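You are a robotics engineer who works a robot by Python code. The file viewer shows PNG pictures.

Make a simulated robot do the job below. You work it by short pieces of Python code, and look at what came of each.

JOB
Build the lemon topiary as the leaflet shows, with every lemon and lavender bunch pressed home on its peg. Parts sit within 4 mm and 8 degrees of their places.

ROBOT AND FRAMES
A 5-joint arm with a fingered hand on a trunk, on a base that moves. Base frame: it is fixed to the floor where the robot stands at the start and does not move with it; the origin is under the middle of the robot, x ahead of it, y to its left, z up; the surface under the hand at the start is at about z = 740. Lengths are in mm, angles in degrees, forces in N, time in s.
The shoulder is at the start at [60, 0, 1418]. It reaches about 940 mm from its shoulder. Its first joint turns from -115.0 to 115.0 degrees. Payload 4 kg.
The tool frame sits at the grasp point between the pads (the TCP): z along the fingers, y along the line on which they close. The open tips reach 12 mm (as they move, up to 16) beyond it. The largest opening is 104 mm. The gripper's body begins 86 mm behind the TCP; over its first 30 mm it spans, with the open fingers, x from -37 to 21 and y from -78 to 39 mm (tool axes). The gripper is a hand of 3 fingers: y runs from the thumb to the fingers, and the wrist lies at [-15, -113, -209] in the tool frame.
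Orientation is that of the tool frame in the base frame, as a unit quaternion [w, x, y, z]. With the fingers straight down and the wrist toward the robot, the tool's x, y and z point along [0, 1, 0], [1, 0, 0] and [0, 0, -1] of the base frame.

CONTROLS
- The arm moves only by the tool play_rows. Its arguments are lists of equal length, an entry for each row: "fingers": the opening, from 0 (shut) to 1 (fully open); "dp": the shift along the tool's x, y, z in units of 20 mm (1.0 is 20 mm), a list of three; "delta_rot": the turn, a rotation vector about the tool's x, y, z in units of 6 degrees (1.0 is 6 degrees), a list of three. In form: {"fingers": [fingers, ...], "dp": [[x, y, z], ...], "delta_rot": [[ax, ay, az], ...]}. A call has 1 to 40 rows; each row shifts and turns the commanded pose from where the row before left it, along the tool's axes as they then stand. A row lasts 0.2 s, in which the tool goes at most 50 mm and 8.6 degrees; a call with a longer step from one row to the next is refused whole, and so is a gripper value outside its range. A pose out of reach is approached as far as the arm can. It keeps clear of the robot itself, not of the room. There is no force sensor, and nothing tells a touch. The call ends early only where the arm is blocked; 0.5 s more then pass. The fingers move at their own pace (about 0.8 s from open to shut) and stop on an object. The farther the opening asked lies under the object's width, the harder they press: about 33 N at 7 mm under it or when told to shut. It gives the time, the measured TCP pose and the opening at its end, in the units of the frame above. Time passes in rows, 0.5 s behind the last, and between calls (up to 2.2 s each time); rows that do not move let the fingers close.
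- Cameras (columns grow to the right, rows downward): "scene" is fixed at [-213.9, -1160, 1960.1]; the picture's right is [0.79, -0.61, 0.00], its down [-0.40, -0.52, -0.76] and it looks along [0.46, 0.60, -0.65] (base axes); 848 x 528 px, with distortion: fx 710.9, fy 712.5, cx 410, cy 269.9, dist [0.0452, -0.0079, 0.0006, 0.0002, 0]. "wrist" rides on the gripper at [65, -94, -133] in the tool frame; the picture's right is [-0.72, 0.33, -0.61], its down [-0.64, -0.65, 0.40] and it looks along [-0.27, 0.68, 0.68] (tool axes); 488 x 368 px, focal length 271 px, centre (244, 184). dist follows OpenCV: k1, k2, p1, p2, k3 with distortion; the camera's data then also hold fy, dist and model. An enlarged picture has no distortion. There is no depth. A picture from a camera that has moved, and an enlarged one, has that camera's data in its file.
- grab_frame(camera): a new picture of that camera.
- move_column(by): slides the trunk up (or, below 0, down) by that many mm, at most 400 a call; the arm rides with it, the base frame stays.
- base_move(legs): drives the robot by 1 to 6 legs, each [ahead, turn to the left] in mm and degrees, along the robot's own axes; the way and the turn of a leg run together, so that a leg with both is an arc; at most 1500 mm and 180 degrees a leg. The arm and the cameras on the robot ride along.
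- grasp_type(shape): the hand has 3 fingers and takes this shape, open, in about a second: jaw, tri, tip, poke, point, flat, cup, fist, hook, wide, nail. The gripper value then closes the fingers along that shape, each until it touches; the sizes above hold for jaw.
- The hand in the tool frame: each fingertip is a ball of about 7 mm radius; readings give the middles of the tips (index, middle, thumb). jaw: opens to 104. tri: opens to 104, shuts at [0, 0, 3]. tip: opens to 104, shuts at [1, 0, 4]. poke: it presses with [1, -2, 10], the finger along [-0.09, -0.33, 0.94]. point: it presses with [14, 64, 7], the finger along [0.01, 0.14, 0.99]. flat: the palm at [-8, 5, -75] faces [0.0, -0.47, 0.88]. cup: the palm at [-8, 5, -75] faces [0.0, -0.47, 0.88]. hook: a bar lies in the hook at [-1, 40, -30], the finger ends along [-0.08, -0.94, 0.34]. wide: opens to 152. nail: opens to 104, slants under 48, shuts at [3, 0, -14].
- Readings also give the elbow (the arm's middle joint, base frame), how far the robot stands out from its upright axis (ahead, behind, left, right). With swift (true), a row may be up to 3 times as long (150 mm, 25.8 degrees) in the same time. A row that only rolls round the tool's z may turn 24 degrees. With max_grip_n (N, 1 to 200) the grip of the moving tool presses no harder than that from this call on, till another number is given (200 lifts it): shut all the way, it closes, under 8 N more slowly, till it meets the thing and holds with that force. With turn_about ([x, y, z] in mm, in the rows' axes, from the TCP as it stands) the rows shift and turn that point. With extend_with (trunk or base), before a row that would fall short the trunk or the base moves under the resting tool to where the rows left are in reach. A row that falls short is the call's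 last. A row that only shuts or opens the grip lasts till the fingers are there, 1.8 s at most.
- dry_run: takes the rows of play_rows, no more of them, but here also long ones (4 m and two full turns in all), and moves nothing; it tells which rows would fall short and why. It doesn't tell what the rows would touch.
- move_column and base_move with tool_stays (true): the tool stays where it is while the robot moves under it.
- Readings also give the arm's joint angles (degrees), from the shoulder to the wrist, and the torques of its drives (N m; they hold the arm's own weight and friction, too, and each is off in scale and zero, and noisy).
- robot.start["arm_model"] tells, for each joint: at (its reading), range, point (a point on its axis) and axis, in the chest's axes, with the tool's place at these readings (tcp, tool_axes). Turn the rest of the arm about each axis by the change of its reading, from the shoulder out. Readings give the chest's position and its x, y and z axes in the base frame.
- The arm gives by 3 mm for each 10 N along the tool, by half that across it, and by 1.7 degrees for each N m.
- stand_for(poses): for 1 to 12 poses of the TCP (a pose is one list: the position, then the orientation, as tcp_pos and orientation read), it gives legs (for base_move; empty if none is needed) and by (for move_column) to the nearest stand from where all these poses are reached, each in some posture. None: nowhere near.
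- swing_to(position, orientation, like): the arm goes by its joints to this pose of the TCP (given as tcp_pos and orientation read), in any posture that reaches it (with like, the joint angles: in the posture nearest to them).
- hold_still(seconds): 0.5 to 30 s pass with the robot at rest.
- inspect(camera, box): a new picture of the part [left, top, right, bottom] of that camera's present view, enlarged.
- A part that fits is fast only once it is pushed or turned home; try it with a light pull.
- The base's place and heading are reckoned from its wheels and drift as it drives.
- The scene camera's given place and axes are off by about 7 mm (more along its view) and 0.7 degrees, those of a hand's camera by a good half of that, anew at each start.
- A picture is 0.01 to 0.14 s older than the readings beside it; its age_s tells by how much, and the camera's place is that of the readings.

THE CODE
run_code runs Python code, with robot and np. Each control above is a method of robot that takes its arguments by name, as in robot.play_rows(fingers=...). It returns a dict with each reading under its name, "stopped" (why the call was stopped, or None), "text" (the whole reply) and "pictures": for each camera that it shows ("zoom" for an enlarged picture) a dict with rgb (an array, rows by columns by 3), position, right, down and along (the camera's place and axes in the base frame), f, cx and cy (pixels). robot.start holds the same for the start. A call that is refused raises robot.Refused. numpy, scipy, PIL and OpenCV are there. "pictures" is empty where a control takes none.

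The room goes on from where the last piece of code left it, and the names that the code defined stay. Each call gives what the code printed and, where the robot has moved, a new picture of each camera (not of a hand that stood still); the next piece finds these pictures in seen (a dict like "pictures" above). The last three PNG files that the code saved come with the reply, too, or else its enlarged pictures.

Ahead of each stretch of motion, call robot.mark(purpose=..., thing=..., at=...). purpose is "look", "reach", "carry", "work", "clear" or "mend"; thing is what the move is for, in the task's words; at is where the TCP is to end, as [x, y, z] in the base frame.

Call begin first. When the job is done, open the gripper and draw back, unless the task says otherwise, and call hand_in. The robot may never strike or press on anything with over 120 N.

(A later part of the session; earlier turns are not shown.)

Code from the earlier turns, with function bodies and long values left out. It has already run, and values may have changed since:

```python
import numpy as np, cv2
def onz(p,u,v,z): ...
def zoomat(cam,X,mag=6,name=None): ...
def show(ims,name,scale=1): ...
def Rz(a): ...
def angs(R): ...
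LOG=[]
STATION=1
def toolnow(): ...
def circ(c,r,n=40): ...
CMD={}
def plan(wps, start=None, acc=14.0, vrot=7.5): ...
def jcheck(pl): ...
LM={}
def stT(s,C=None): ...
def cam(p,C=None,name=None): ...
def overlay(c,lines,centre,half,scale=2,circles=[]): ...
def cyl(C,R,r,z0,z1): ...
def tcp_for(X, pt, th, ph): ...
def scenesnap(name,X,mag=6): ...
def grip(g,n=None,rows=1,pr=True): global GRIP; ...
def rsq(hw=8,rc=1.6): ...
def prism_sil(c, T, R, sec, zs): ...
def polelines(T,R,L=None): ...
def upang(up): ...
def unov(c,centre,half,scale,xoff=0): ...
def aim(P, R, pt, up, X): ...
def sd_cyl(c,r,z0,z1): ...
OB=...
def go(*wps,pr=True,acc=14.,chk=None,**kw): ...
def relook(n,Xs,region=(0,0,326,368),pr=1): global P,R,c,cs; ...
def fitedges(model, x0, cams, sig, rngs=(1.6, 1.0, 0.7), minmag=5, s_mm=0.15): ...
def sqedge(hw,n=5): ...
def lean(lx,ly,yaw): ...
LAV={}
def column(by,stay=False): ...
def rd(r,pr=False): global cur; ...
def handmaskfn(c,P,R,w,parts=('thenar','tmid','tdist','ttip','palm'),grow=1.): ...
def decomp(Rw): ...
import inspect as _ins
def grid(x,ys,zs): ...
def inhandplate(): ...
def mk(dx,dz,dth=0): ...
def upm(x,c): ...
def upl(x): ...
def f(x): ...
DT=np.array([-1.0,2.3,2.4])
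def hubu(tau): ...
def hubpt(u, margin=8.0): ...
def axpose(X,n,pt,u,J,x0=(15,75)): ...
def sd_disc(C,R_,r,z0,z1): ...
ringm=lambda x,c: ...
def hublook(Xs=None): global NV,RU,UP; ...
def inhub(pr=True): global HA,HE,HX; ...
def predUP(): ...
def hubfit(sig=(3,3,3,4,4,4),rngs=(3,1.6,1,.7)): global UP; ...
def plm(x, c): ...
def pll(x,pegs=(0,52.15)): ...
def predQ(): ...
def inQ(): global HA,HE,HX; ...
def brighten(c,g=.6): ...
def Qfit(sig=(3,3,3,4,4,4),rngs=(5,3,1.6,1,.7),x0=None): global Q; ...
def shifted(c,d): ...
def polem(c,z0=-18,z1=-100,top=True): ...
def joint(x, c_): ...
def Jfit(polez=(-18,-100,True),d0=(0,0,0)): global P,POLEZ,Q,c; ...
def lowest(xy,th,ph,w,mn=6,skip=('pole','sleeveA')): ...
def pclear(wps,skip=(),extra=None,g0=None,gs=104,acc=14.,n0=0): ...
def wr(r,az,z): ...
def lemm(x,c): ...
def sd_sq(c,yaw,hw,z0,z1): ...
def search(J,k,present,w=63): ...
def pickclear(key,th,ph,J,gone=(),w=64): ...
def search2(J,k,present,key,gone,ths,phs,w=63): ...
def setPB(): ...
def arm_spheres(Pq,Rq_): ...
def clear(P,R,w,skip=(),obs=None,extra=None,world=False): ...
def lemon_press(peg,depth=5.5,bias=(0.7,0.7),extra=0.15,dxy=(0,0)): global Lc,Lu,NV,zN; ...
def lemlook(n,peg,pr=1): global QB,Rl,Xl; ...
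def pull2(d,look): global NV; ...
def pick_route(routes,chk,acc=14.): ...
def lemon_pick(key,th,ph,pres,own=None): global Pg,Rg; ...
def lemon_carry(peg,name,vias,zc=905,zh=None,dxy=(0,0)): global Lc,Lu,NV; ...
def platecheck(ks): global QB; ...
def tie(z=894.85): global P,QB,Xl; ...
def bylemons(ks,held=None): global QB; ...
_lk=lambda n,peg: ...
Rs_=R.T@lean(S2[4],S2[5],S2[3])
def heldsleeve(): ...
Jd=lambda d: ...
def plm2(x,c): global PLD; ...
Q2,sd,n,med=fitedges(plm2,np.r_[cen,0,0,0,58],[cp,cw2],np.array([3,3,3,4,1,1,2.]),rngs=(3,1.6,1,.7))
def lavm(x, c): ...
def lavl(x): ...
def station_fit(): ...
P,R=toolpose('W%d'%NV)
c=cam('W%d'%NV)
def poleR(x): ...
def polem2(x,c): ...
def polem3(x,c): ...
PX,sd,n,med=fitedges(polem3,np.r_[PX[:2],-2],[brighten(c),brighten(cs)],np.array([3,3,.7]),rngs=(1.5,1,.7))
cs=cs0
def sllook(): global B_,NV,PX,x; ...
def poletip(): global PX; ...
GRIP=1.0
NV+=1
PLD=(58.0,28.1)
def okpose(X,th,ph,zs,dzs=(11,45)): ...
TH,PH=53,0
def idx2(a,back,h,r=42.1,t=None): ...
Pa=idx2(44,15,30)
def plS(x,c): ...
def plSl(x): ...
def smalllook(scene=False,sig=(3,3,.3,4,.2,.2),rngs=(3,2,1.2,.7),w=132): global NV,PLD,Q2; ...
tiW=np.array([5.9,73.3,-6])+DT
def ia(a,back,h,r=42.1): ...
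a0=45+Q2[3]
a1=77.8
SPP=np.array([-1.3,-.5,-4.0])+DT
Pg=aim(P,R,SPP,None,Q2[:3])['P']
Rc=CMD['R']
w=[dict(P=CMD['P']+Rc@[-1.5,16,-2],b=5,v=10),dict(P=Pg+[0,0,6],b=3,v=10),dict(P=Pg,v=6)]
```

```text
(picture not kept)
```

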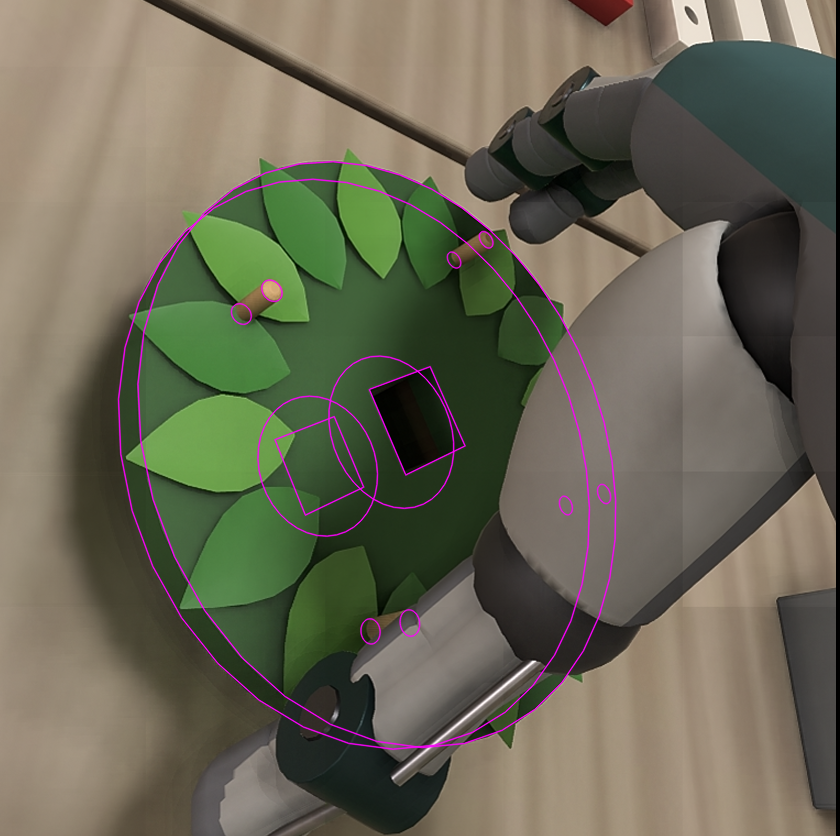

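```python
def inS():
    global SE,SR
    SR=R.T@lean(Q2[4],Q2[5],Q2[3]);SE=R.T@(Q2[:3]-P);print('t',cur['t'],'in hand',SE,'up',np.round(upang(SR[:,2]),2),'yaw-psi',round(Q2[3]-angs(R)[0],2))
def predS():
    global Q2
    Pm,Rm=toolnow();Rs,ts=stT(STATION);Pw=Rs@Pm+ts;Rw_=Rs@Rm;Q2=np.r_[Pw+Rw_@SE,decomp(Rw_@SR)]
inS()
robot.mark(purpose='carry',thing='small plate',at=[511,-33,1050])
grip(.6,10,rows=2)
go(dict(d=[0,0,10],v=4),acc=8)
predS();smalllook(sig=(3,3,2,3,2,2),w=111);inS()
```

```text
t 340.1 in hand [-2.27  1.08 -3.15] up [53.09  0.13] yaw-psi -34.86
t 341.5 grip 109.4 [[5.9, 61.7, 0.6], [-11.0, 61.1, 3.7], [0.7, -64.6, -0.6]] None
t 342.4 rows 3 P [455.54 399.25 785.18] err [0.62 0.41 0.48] ang [66.83 53.09  0.25] aerr [-0.02  0.1   0.33] grip 108.7 tq [-1.05, -23.4, -7.59, -0.67, 0.08] 
W101 0 marks; view None hand-cmd [1.29 0.19 0.59]
small plate [459.31 396.1  786.25  31.79  -2.19   2.75] [0.1  0.1  0.21 0.09 0.22 0.16] [49] 0.03
tips r,az,h [(np.float64(64.3), np.float64(73.7), np.float64(-5.8)), (np.float64(63.7), np.float64(57.3), np.float64(-7.2)), (np.float64(63.4), np.float64(-114.5), np.float64(-2.1))] [[7.2, 62.0, 2.3], [-11.0, 61.1, 3.7], [0.3, -65.2, -1.1]] 108.7
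t 342.4 in hand [-1.8   0.5  -0.97] up [51.34  5.18] yaw-psi -34.89
at 342 s; pictures: scene, wrist, t.png, a.png
```

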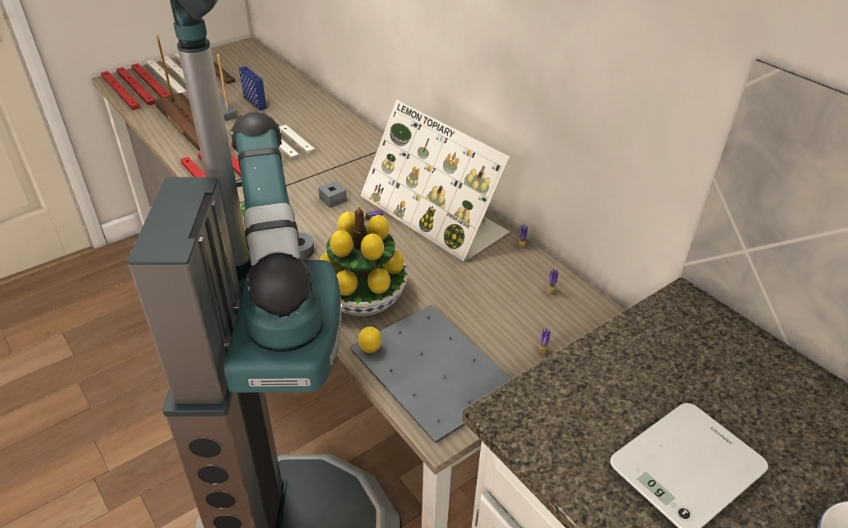

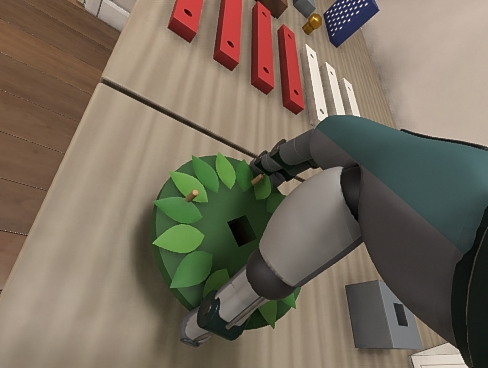

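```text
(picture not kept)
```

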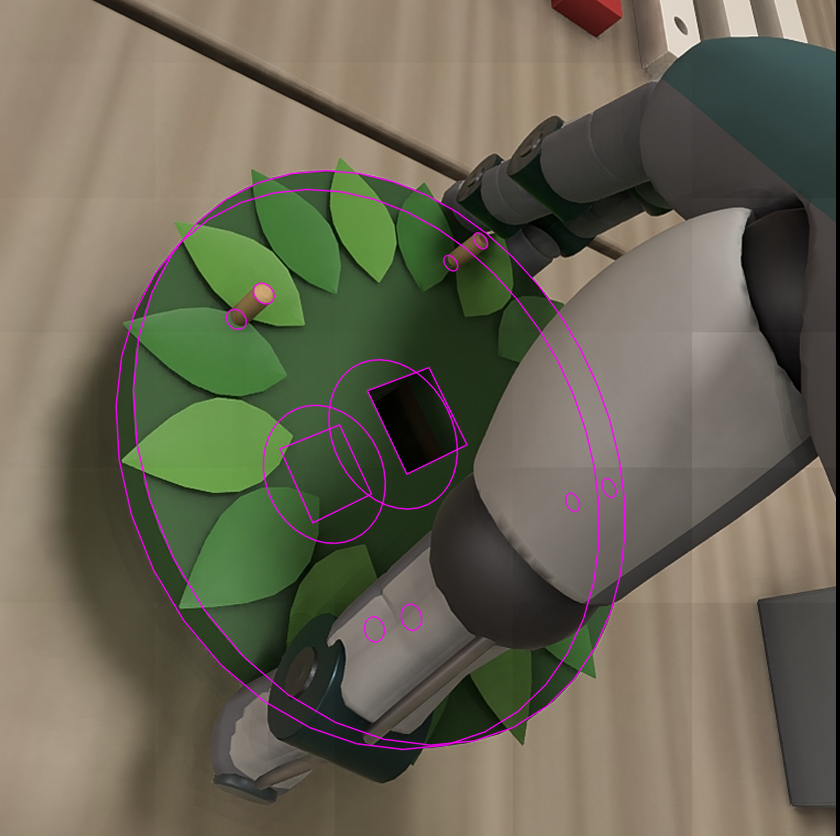

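```python
rd(robot.hold_still(seconds=3))
predS();smalllook(sig=(3,3,2,3,2,2),w=111);inS()
```

```text
W102 0 marks; view None hand-cmd [1.5  0.49 1.04]
Traceback (most recent call last):
  File "code190", line 2, in <module>
    predS();smalllook(sig=(3,3,2,3,2,2),w=111);inS()
            ~~~~~~~~~^^^^^^^^^^^^^^^^^^^^^^^^^
  File "code186", line 19, in smalllook
    Q2,sd,n,med=fitedges(plS,Q2[:6],[c]+([cs] if scene else []),np.array(sig,float),rngs=rngs);print('small plate',Q2,sd,n,round(med,2))
                ~~~~~~~~^^^^^^^^^^^^^^^^^^^^^^^^^^^^^^^^^^^^^^^^^^^^^^^^^^^^^^^^^^^^^^^^^^^^^^
  File "code80", line 13, in fitedges
    s=least_squares(res,x,loss='cauchy');x=s.x
  File "code80", line 12, in <lambda>
    res=lambda x:np.concatenate([((proj(c,model(x,c)[0])-e)*n).sum(1)[ok]/s_mm for c,e,n,ok in E]+[(x-x0)/sig])
                                   ~~~~~~~~~~~~~~~~~~~~~^~
ValueError: operands could not be broadcast together with shapes (147,2) (98,2)
at 345 s; pictures: scene, wrist, t.png
```

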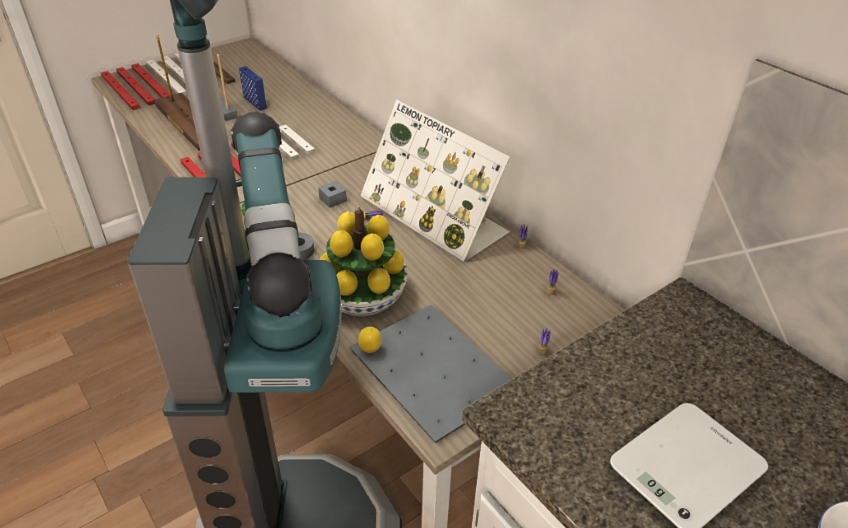

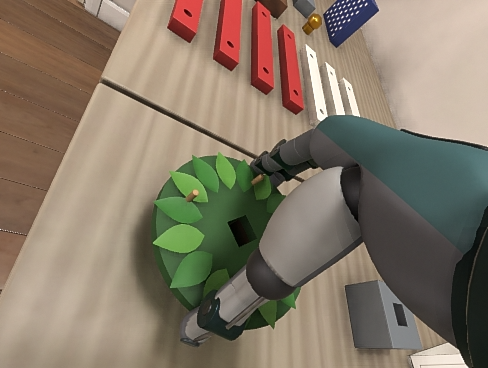

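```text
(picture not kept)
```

```python
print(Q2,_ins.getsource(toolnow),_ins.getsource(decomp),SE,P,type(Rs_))
Q2=np.r_[P+R@SE,decomp(R@SR)];print(Q2)
Q2,sd,n,med=fitedges(plS,Q2,[c],np.array([3,3,2,3,2,2.]),rngs=(2,1.2,.7));print(Q2,sd,n,med);inS();print(cur['fingertips'],cur['grip_width'])
```

```text
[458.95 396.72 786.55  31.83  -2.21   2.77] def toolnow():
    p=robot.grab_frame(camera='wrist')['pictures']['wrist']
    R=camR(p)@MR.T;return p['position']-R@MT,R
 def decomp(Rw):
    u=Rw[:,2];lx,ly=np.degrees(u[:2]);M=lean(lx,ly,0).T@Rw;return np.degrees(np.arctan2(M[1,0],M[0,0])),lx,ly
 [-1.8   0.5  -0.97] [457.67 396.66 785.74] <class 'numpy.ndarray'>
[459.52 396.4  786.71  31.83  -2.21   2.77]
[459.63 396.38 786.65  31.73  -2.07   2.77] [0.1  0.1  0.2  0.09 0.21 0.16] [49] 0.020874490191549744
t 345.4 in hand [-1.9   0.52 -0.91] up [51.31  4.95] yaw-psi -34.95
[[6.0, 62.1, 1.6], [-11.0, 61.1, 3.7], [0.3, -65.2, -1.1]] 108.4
at 345 s; pictures: none, as the robot has not moved
```

```python
_plm=plm
def plS(x,c):
    Rr=lean(x[4],x[5],x[3]);cl=Rr.T@(c['position']-x[:3]);a0=np.arctan2(cl[1],cl[0]);A=[];B=[]
    for a,z in((a0+np.linspace(-1.2,1.2,25),-8.1),(a0+np.linspace(1.7,2*np.pi-1.7,25),0)):
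        A.append(x[:3]+np.c_[58*np.cos(a),58*np.sin(a),0*a+z]@Rr.T);B.append(np.c_[-np.sin(a),np.cos(a),0*a]@Rr.T)
    p,t=sqedge(8.85,4);A.append(x[:3]+p@Rr.T);B.append(t@Rr.T)
    for a in(45,135,225,315):
        C_=x[:3]+Rr@Rz(a)@[42.1,0,0];s_=np.vstack(prism_sil(c,C_,Rr,circ([0,0,0],2.0)[:,:2],np.linspace(3.5,9,4)));A.append(s_);B.append(np.tile(Rr[:,2],(len(s_),1)))
    return np.vstack(A),np.vstack(B)
th_,ph_=upang(SR[:,2]);SEe=SE-SR[:,2]*36.2
Ph,Rh=tcp_for([511.1,-34.2,1020],SEe,th_,ph_);print(Ph,decomp(stT(STATION)[0]@Rh@SR))
exS=np.array([np.r_[SE+SR@[r*np.cos(a),r*np.sin(a),-4],4] for r in(54,36) for a in np.radians(np.arange(0,360,15))]+[np.r_[SEe+SR@[13*np.cos(a),13*np.sin(a),3],3] for a in np.radians(np.arange(0,360,30))])
OB.pop('plate2');OB['ring2']=sd_cyl([460,395],30,738,769)
w=[dict(d=[0,0,28],v=9,b=6),dict(P=[462,360,900],th=th_,ph=ph_,b=50,v=28),dict(P=[485,130,1072],b=80,v=36),dict(P=Ph+[-2,22,10],b=14,v=30),dict(P=Ph,v=12)]
cl=pclear(w,extra=exS,gs=0,g0=0,skip=('ring2','table'),acc=9) if 0 else None
GR=GRIP;GRIP=.715;cl=pclear([dict(q,g=.715) for q in w],extra=exS,gs=152,skip=('ring2',),acc=9);GRIP=GR;print(cl,jcheck(plan(w,acc=9)));assert cl[0][0]>4
go(*w,acc=9)
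predS();smalllook(scene=True,sig=(3,3,2,3,2,2),w=111);inS()
```

```text
[ 509.54  -29.93 1055.38] (np.float64(-6.299222553896207), np.float64(5.103574659706413e-15), np.float64(-1.2876658407985075e-15))
[(11.4, 'polepeg', 'held', 142, 143), (11.4, 'table', 'held', 0, 143), (23.5, 'pole', 'held', 142, 143), (37.0, 'tray', 'arm', 0, 143), (68.8, 'onB270', 'held', 142, 143)] (True, array([-103.,  -13.,   74.,    7.,   -0.,  309.]), array([-69.,  62., 140.,  16.,   5., 600.]))
t 350.7 rows 24 P [ 508.2   -29.1  1054.27] err [-1.34  0.83 -1.11] ang [32.82 51.53  5.09] aerr [0.24 0.23 0.13] grip 109.0 tq [-0.68, -5.24, -8.81, -0.72, 0.04] 
W103 20 marks; view [ 0.27 -0.21  0.6   0.02 -0.08 -0.04] hand-cmd [0.21 0.78 0.5 ]
small plate [ 511.42  -33.96 1056.88   -5.74   -0.53    2.1 ] [0.05 0.05 0.06 0.06 0.07 0.06] [56, 90] 0.06
tips r,az,h [(np.float64(64.2), np.float64(35.9), np.float64(-3.5)), (np.float64(64.3), np.float64(20.7), np.float64(-4.9)), (np.float64(62.0), np.float64(-151.2), np.float64(-3.7))] [[7.1, 61.6, 2.0], [-10.0, 61.6, 2.4], [-1.3, -64.1, -1.3]] 109.0
t 350.7 in hand [-1.88  0.31 -1.1 ] up [50.8   8.35] yaw-psi -38.32
at 351 s; pictures: scene, wrist, t.png, a.png
```

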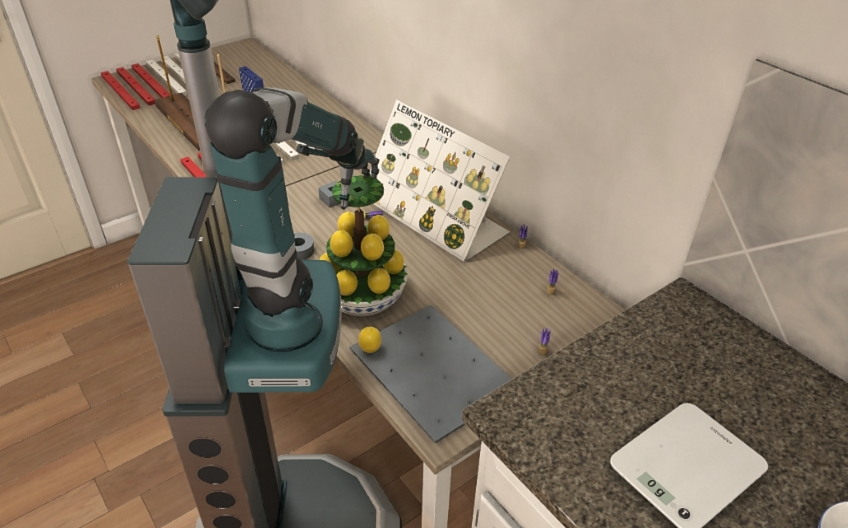

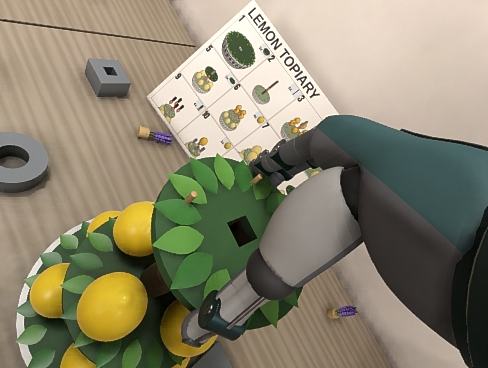

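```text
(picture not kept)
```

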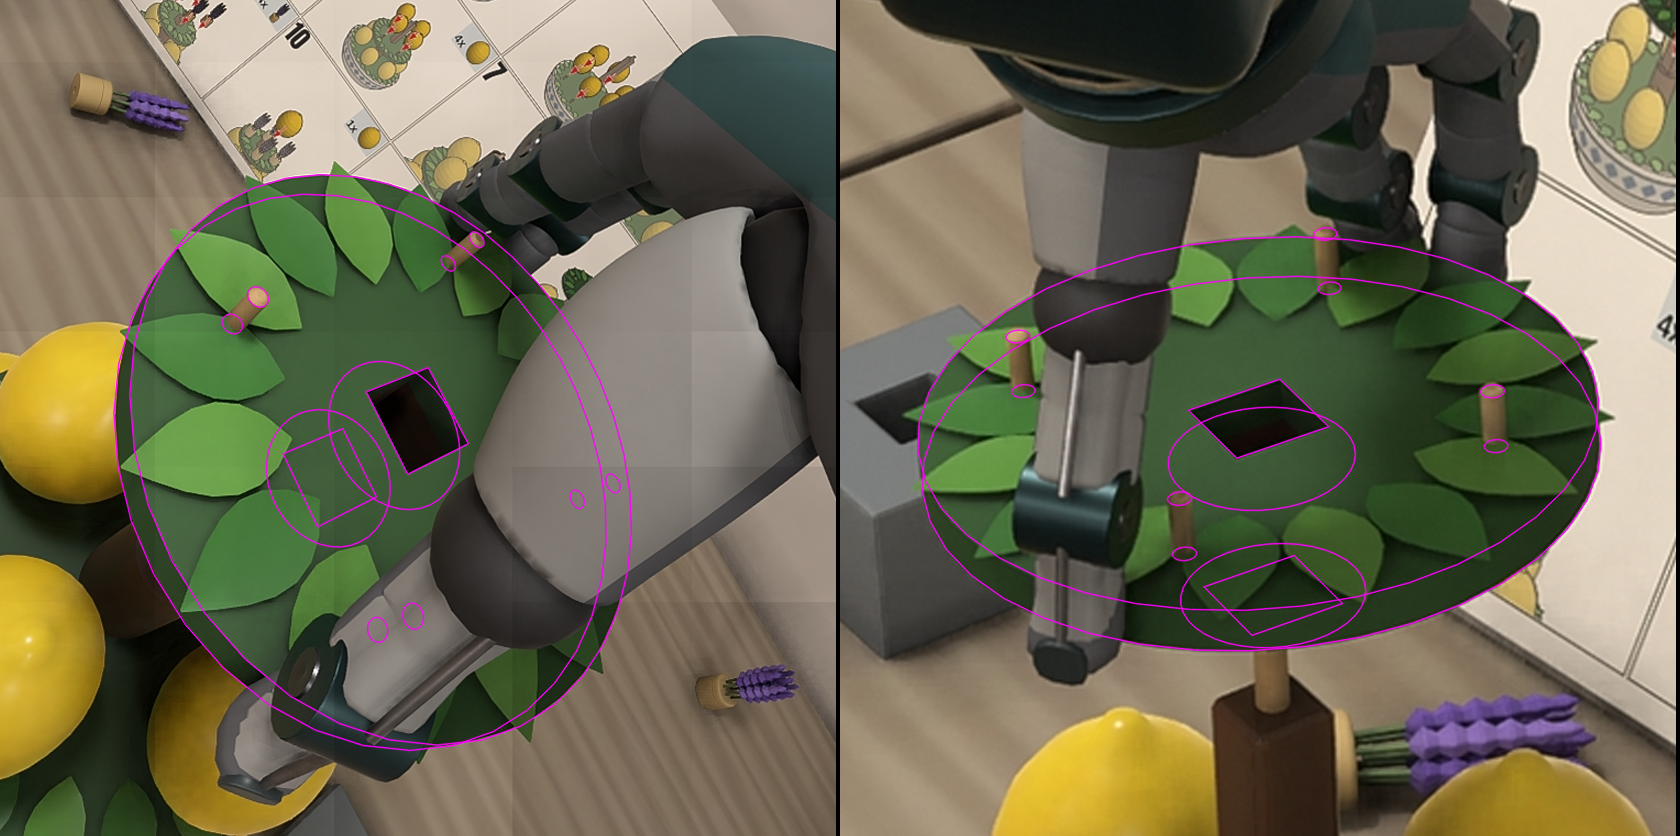

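```python
def poleS(z0=-17,z1=-40):
    def pm(q,c):
        Rp_=poleR(np.r_[q,-2]);X=np.vstack(prism_sil(c,np.r_[q,1010.5],Rp_,rsq(8.1,1.2),np.linspace(z0,z1,10)));return X,np.tile(Rp_[:,2],(len(X),1))
    q,sd,n,med=fitedges(pm,np.array([511.13,-34.28]),[brighten(cs)],np.array([1,1.]),rngs=(2,1.2,.8));PX[:2]=q
    Rr=lean(Q2[4],Q2[5],Q2[3]);E=Q2[:3]-36.2*Rr[:,2];pa=np.r_[q,1010.5]+poleR(PX)[:,2]*(min(E[2],996.5)-1010.5);print('pole',q,n,'end-pole',E[:2]-pa[:2],'z',E[2]);return E,E[:2]-pa[:2]
E,o=poleS()
dd=np.r_[-o+[0,.4],999.5-E[2]]
robot.mark(purpose='carry',thing='small plate',at=(CMD['P']+dd).round().tolist())
go(dict(d=dd,v=8),acc=8)
predS();smalllook(scene=True,sig=(3,3,2,3,2,2),w=111);inS();E,o=poleS(-38,-55)
```

```text
pole [511.2  -34.18] [20] end-pole [ 0.56 -1.17] z 1020.707119091308
t 351.7 rows 4 P [ 508.54  -30.22 1032.77] err [-0.45 -1.86 -1.41] ang [32.91 51.66  5.24] aerr [0.08 0.35 0.29] grip 110.5 tq [-0.8, -6.28, -8.0, -0.83, 0.07] 
W104 20 marks; view [ 0.05  0.61  0.94  0.04 -0.09  0.  ] hand-cmd [ 0.54 -0.68  0.03]
small plate [ 510.96  -33.1  1036.23   -5.98    0.18    2.4 ] [0.05 0.05 0.06 0.07 0.08 0.07] [57, 90] 0.08
tips r,az,h [(np.float64(64.3), np.float64(35.7), np.float64(-4.6)), (np.float64(64.5), np.float64(20.4), np.float64(-5.9)), (np.float64(61.8), np.float64(-151.9), np.float64(-5.0))] [[7.1, 61.6, 2.0], [-10.0, 61.6, 2.4], [-0.1, -63.9, -0.9]] 110.5
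t 351.7 in hand [-1.45  0.26 -2.1 ] up [50.03  8.16] yaw-psi -38.7
pole [511.33 -34.27] [20] end-pole [-0.47 -0.42] z 1000.062346068114
at 352 s; pictures: scene, wrist, t.png, a.png
```

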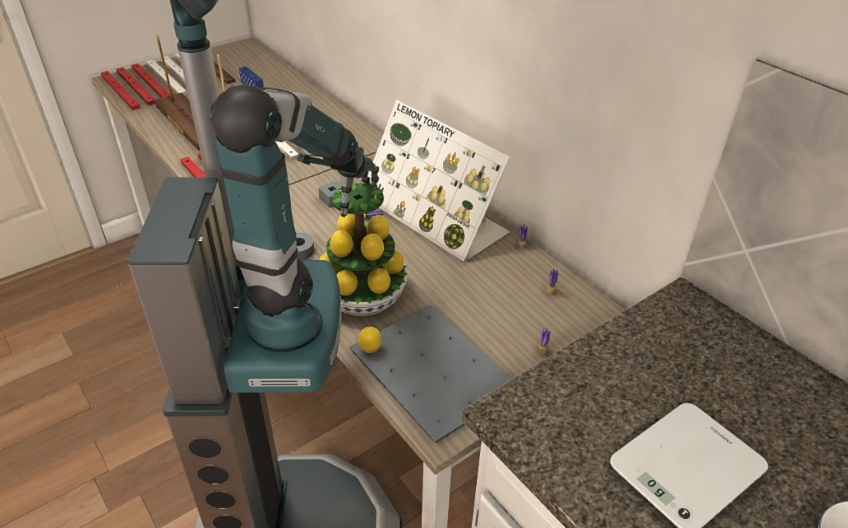

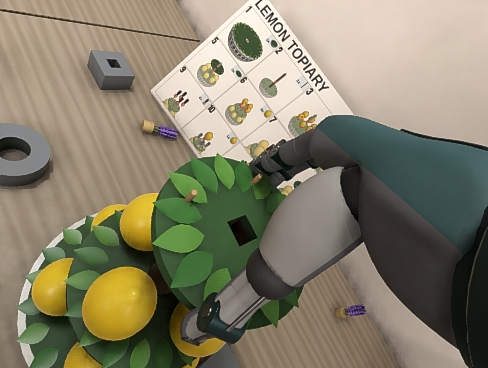

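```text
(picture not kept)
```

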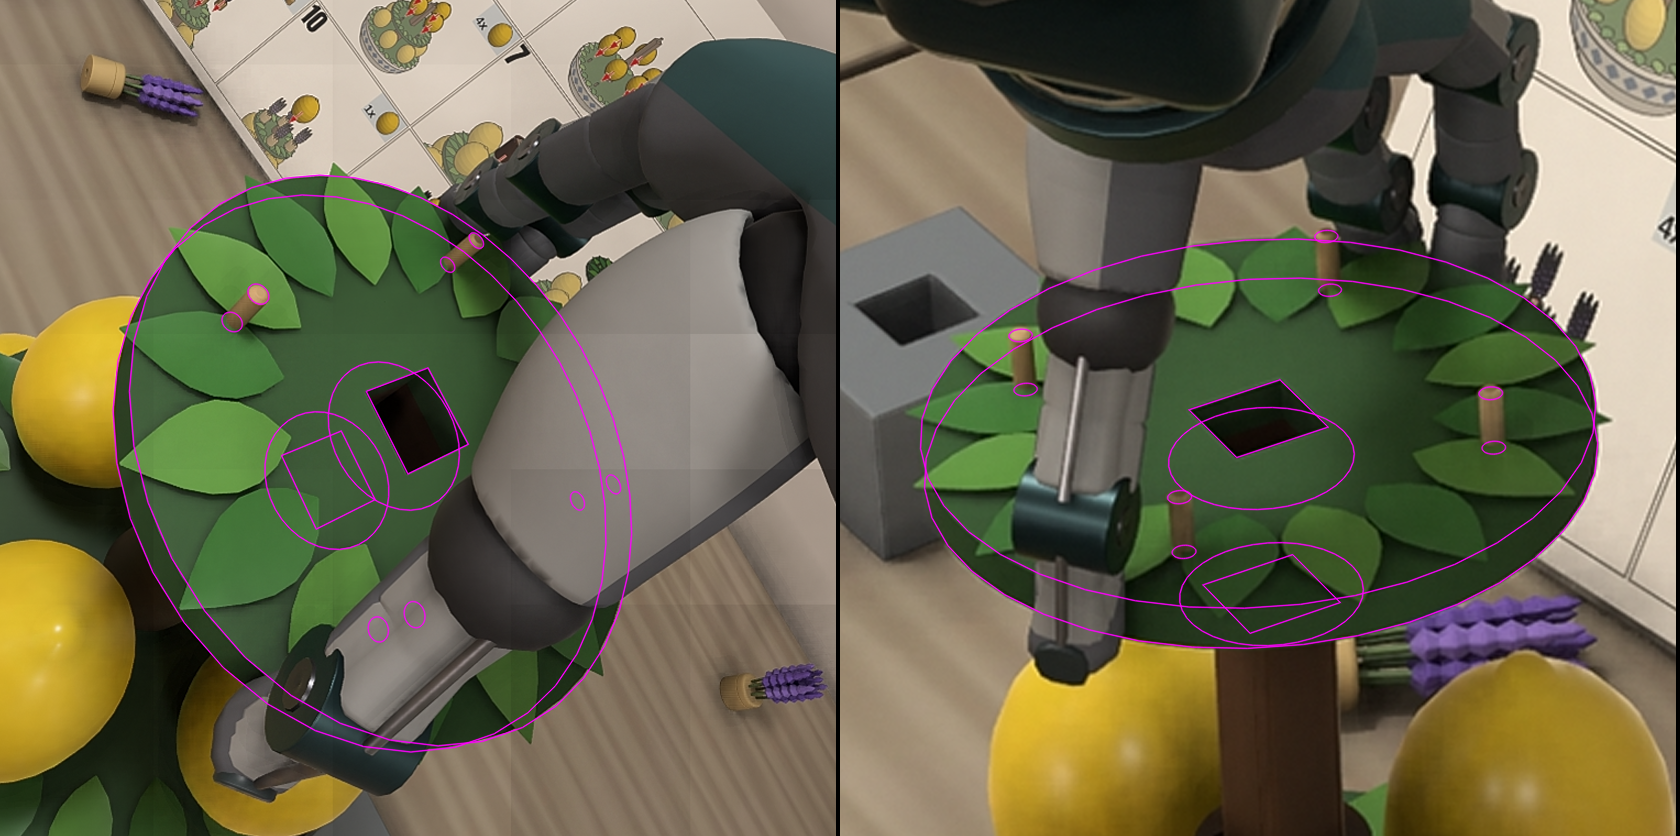

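```python
dd=np.array([.5,.3,-10])
robot.mark(purpose='carry',thing='small plate',at=(CMD['P']+dd).round().tolist())
go(dict(d=dd,v=3),acc=8)
predS();smalllook(scene=True,sig=(3,3,4,3,3,3),w=111,rngs=(5,3,2,1.2,.7));inS();E,o=poleS(-45,-60)
```

```text
t 353.1 rows 4 P [ 508.68  -29.79 1023.27] err [-0.81 -1.72 -0.9 ] ang [32.96 51.56  5.18] aerr [0.12 0.25 0.23] grip 107.1 tq [-0.65, -5.62, -7.72, -0.78, 0.05] 
W105 22 marks; view [ 0.35  0.04  0.12  0.   -0.02 -0.03] hand-cmd [ 0.48 -0.49 -0.15]
small plate [ 511.56  -35.45 1028.36  -10.49    2.07    0.22] [0.13 0.13 0.16 0.14 0.14 0.15] [11, 45] 0.23
tips r,az,h [(np.float64(54.1), np.float64(38.4), np.float64(-11.1)), (np.float64(60.4), np.float64(22.6), np.float64(-10.9)), (np.float64(54.9), np.float64(-154.2), np.float64(-7.7))] [[5.7, 49.7, 5.9], [-9.8, 56.5, 4.9], [-0.5, -58.3, -0.4]] 107.1
t 353.1 in hand [-3.82 -1.03 -4.58] up [49.68  3.71] yaw-psi -43.22
pole [511.58 -34.53] [8] end-pole [-1.29 -1.17] z 992.1835363568586
at 354 s; pictures: scene, wrist, t.png, a.png
```

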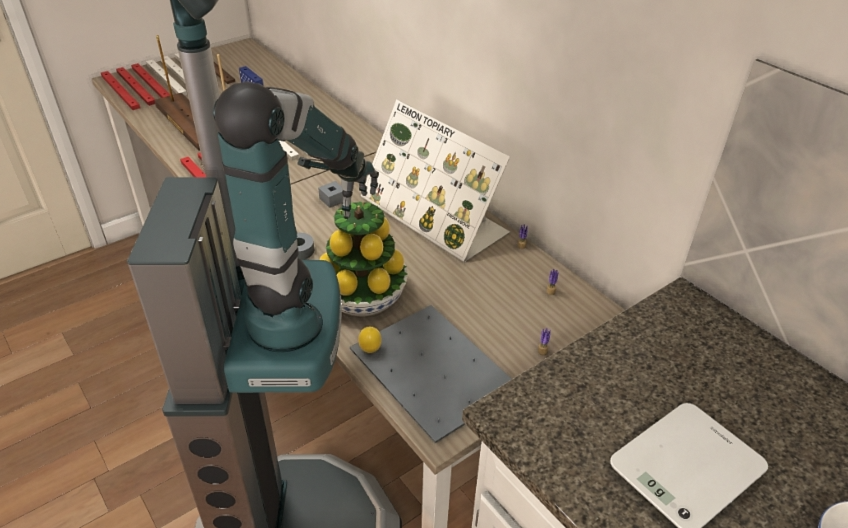

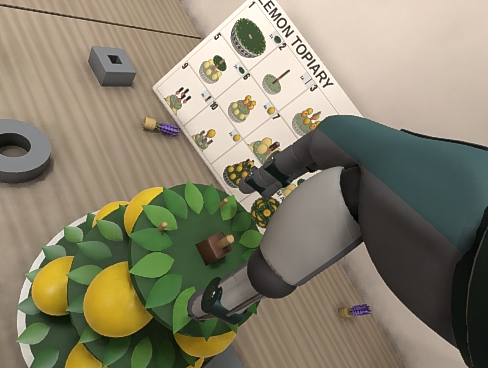

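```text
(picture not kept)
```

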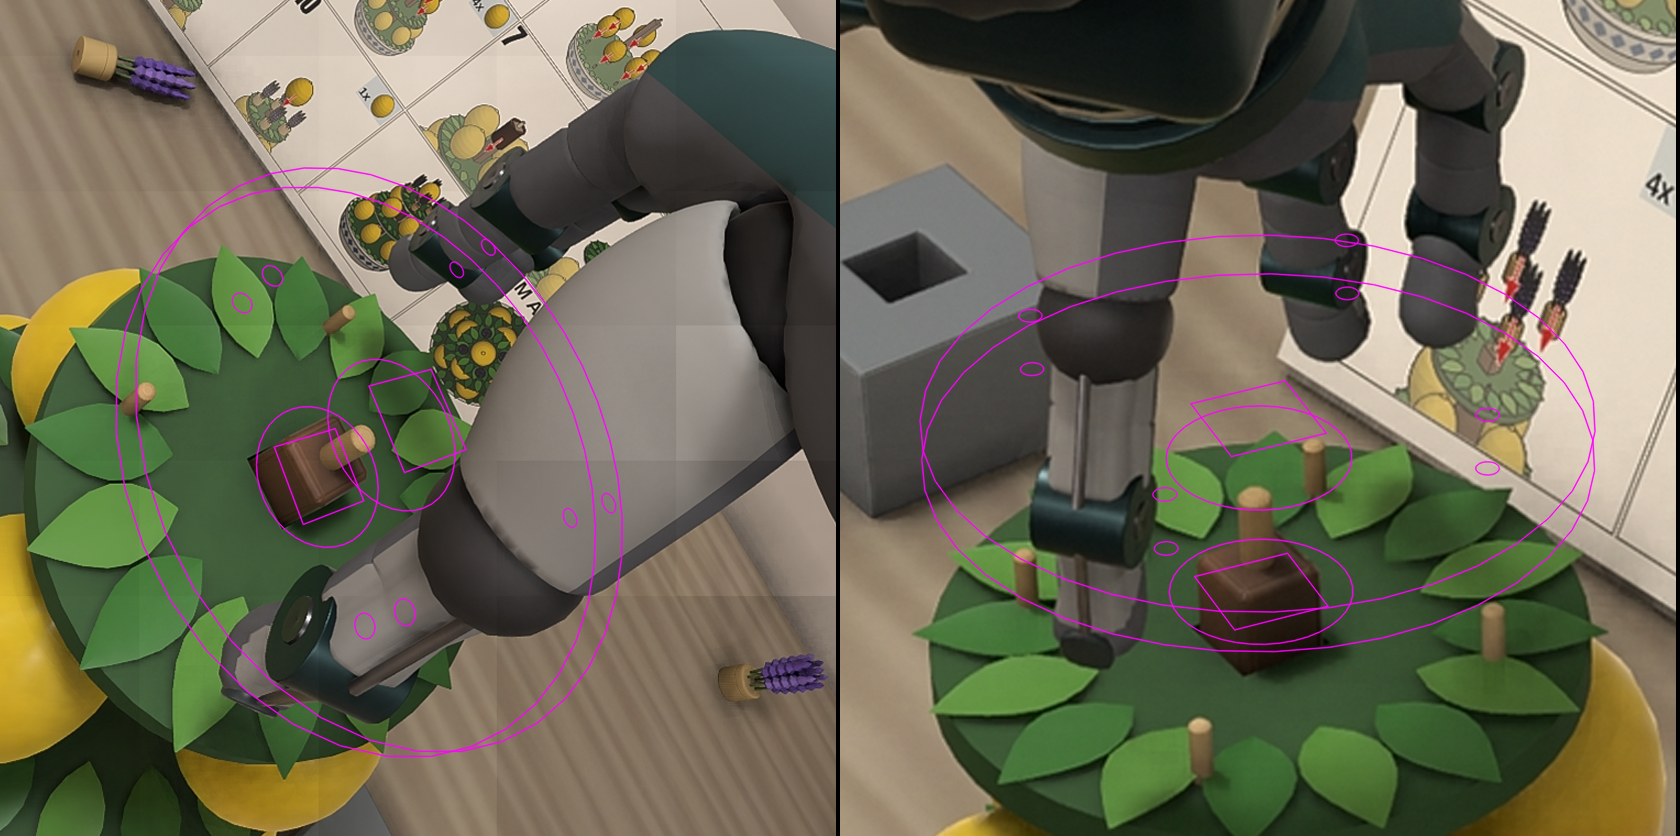

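```python
scenesnap('S105b',np.array([511,-33,985.]));cs=cam('S105b');c['mask']=handmaskfn(c,P+R@DT,R,95)
Q2,sd,n,med=fitedges(plS,np.array([511.3,-34.2,981,-3,0,0]),[c,cs],np.array([2,2,3,5,1,1.]),rngs=(4,3,2,1.2,.7));print(Q2,sd,n,med)
def poletip(z0=-16,z1=-24):
    def pm(q,c):
        Rp_=poleR(np.r_[q,-2]);T=np.r_[q,1010.5];X=np.vstack(prism_sil(c,T,Rp_,rsq(8.1,1.2),np.linspace(z0,z1,5))+prism_sil(c,T,Rp_,circ([0,0,0],2.8)[:,:2],np.linspace(-3,-11,6)));return X,np.tile(Rp_[:,2],(len(X),1))
    q,sd,n,med=fitedges(pm,PX[:2],[brighten(c),brighten(cs)],np.array([3,3.]),rngs=(3,2,1.2,.8));PX[:2]=q;print('pole top',q,sd,n,med)
poletip()
ln=plSl(Q2)+polelines(np.r_[PX[:2],1010.5],poleR(PX))
show([overlay(c,ln,Q2[:3],300,1.4),overlay(cs,ln,Q2[:3],190,2.2)],'a.png')
print([(l['t'],l['grip_width']) for l in LOG[-8:]])
```

```text
[511.1  -33.36 981.17  -2.58   0.     0.01] [0.06 0.07 0.08 0.07 0.07 0.07] [63, 87] 0.09851719150614537
pole top [510.92 -33.62] [0.08 0.07] [22, 21] 0.14798039776235722
[(338.5, 131.5), (340.1, 131.4), (341.5, 109.4), (342.4, 108.7), (345.4, 108.4), (350.7, 109.0), (351.7, 110.5), (353.1, 107.1)]
at 354 s; pictures: a.png
```

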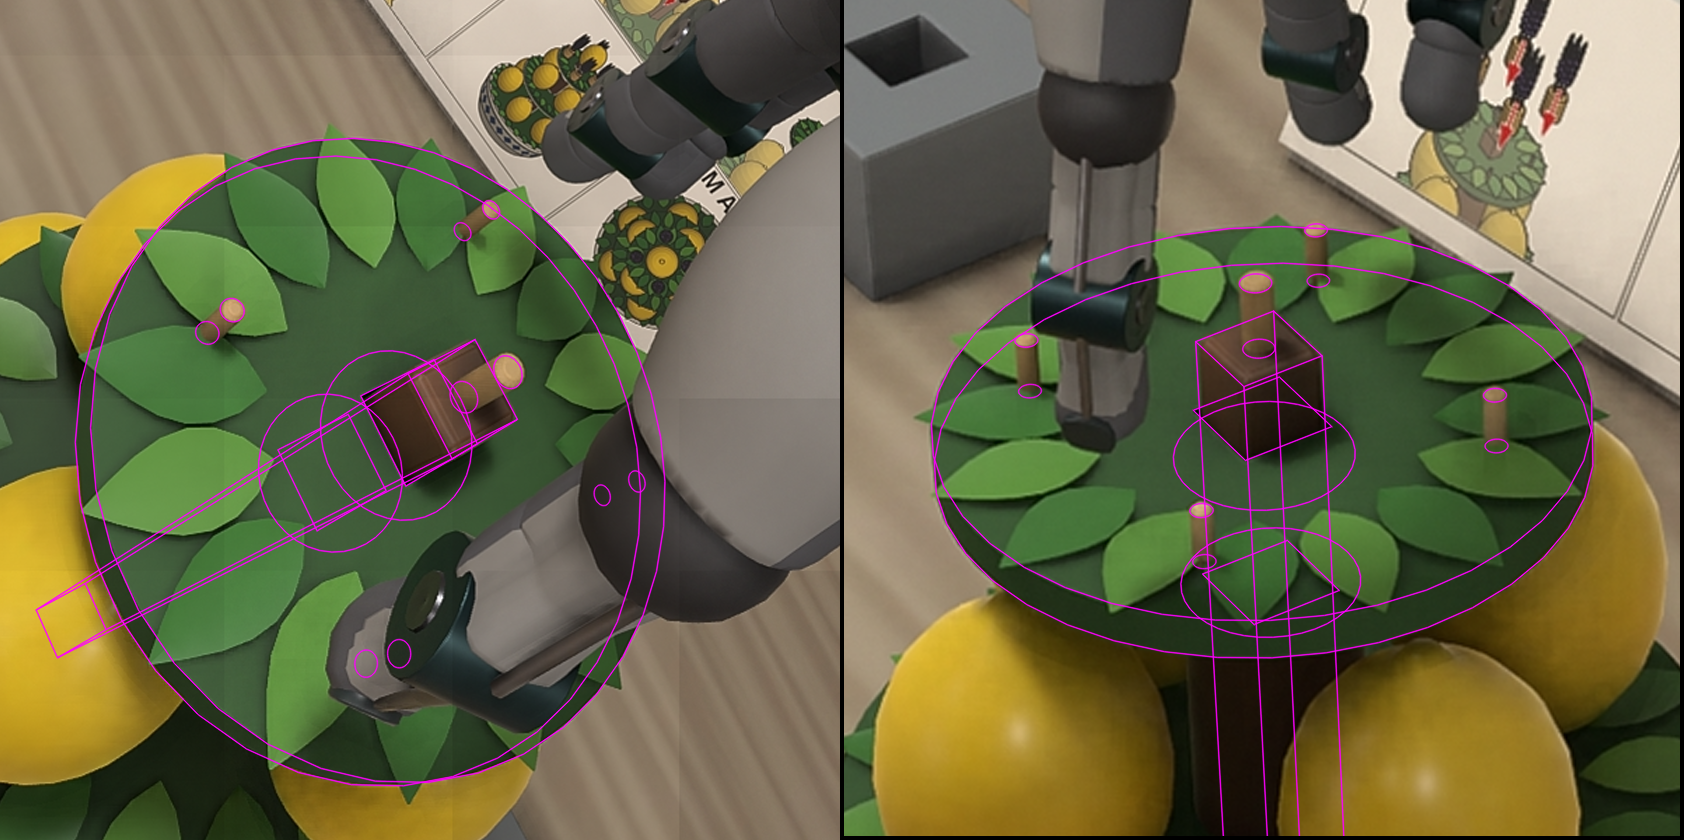

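```python
QS=Q2.copy();OB['smallplate']=sd_cyl(QS[:2],59,973,981.2)
PA={k:QS[:3]+Rz(QS[3]+k)@[42.1,0,0] for k in(45,135,225,315)}
OB['pole']=sd_sq([511,-33.5],-2,8.3,810,996.5);OB['polepeg']=sd_cyl([511,-33.5],3.2,996,1011)
print({k:LM[k]['X'] for k in('lBL','lBR','lTL','lTR')})
for k in('wall','leaflet','counter'): print(k,OB[k](np.array([[968.,-134,800],[900,-100,900],[736,-448,800],[850,-60,760]])))
z=zoomat('scene',np.array([930,-100,790.]),3.5);z['cam']='scene';z['st']=None;cz=cam(z)
ln=[[(1020,-500,738),(1020,0,738)],[(1020,-134,738),(1020,-134,900)]]
im=overlay(cz,ln,np.array([930,-100,790.]),260,1.6);c9=cam('W89')
show([im,overlay(c9,ln,LAV['lv1']+[0,0,20],130,3.2)],'a.png')
```

```text
{'lBL': array([742.68, 323.09, 744.  ]), 'lBR': array([796.85, -94.18, 743.03]), 'lTL': array([ 892.37,  342.31, 1003.76]), 'lTR': array([ 943.74,  -74.72, 1003.81])}
wall [ 37. 105. 269. 155.]
leaflet [ 34.     0.   366.18   0.  ]
counter [414. 448. 100. 488.]
at 354 s; pictures: a.png
```

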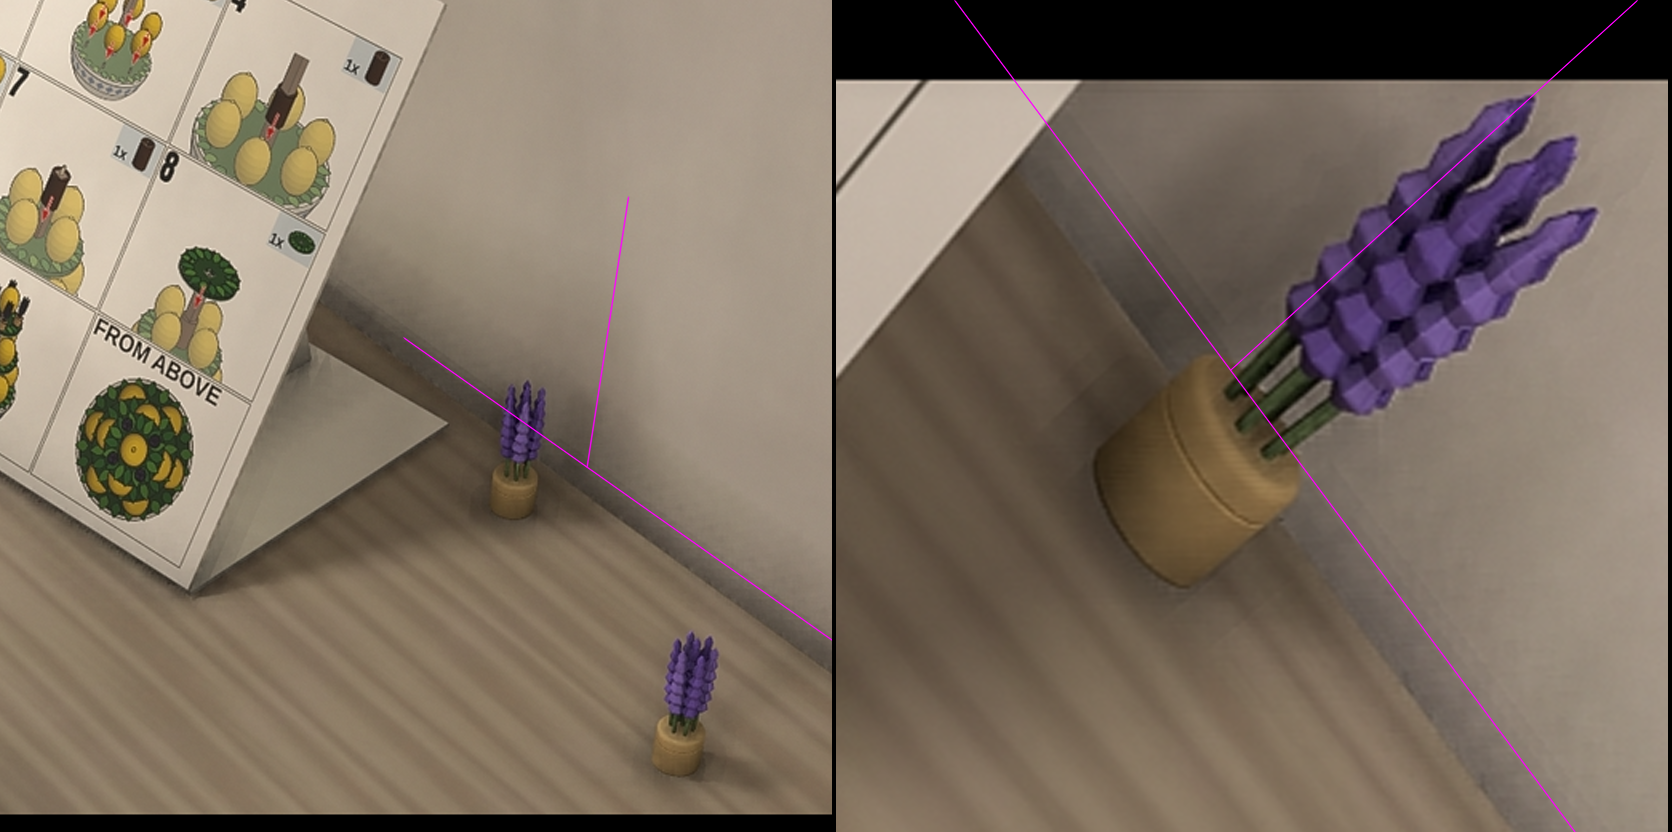

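```python
uz=unov(cz,np.array([930,-100,790.]),260,1.6)
print([onz(cz,*uz(*p),738.3) for p in((330,308),(590,497),(828,668))],'foot',[onz(cz,*uz(*p),741) for p in((447,424),(200,590))])
z2=zoomat('scene',np.array([1000,-620,930.]),3);z2['cam']='scene';z2['st']=None;c2=cam(z2);c91=cam('W91')
ln=[[(x_,-500,905),(x_,-900,905)] for x_ in(1000,1020)]+[[(1020,-134,738),(1020,-550,738)]]
show([overlay(c2,ln,np.array([1000,-620,905.]),250,1.6),overlay(c91,ln,np.array([1010,-560,880.]),300,1.33)],'a.png')
```

```text
[array([1006.32,   41.61,  738.3 ]), array([1004.03, -152.53,  738.3 ]), array([1003.21, -310.91,  738.3 ])] foot [array([985.03, -69.85, 741.  ]), array([801.41, -94.67, 741.  ])]
at 354 s; pictures: a.png
```

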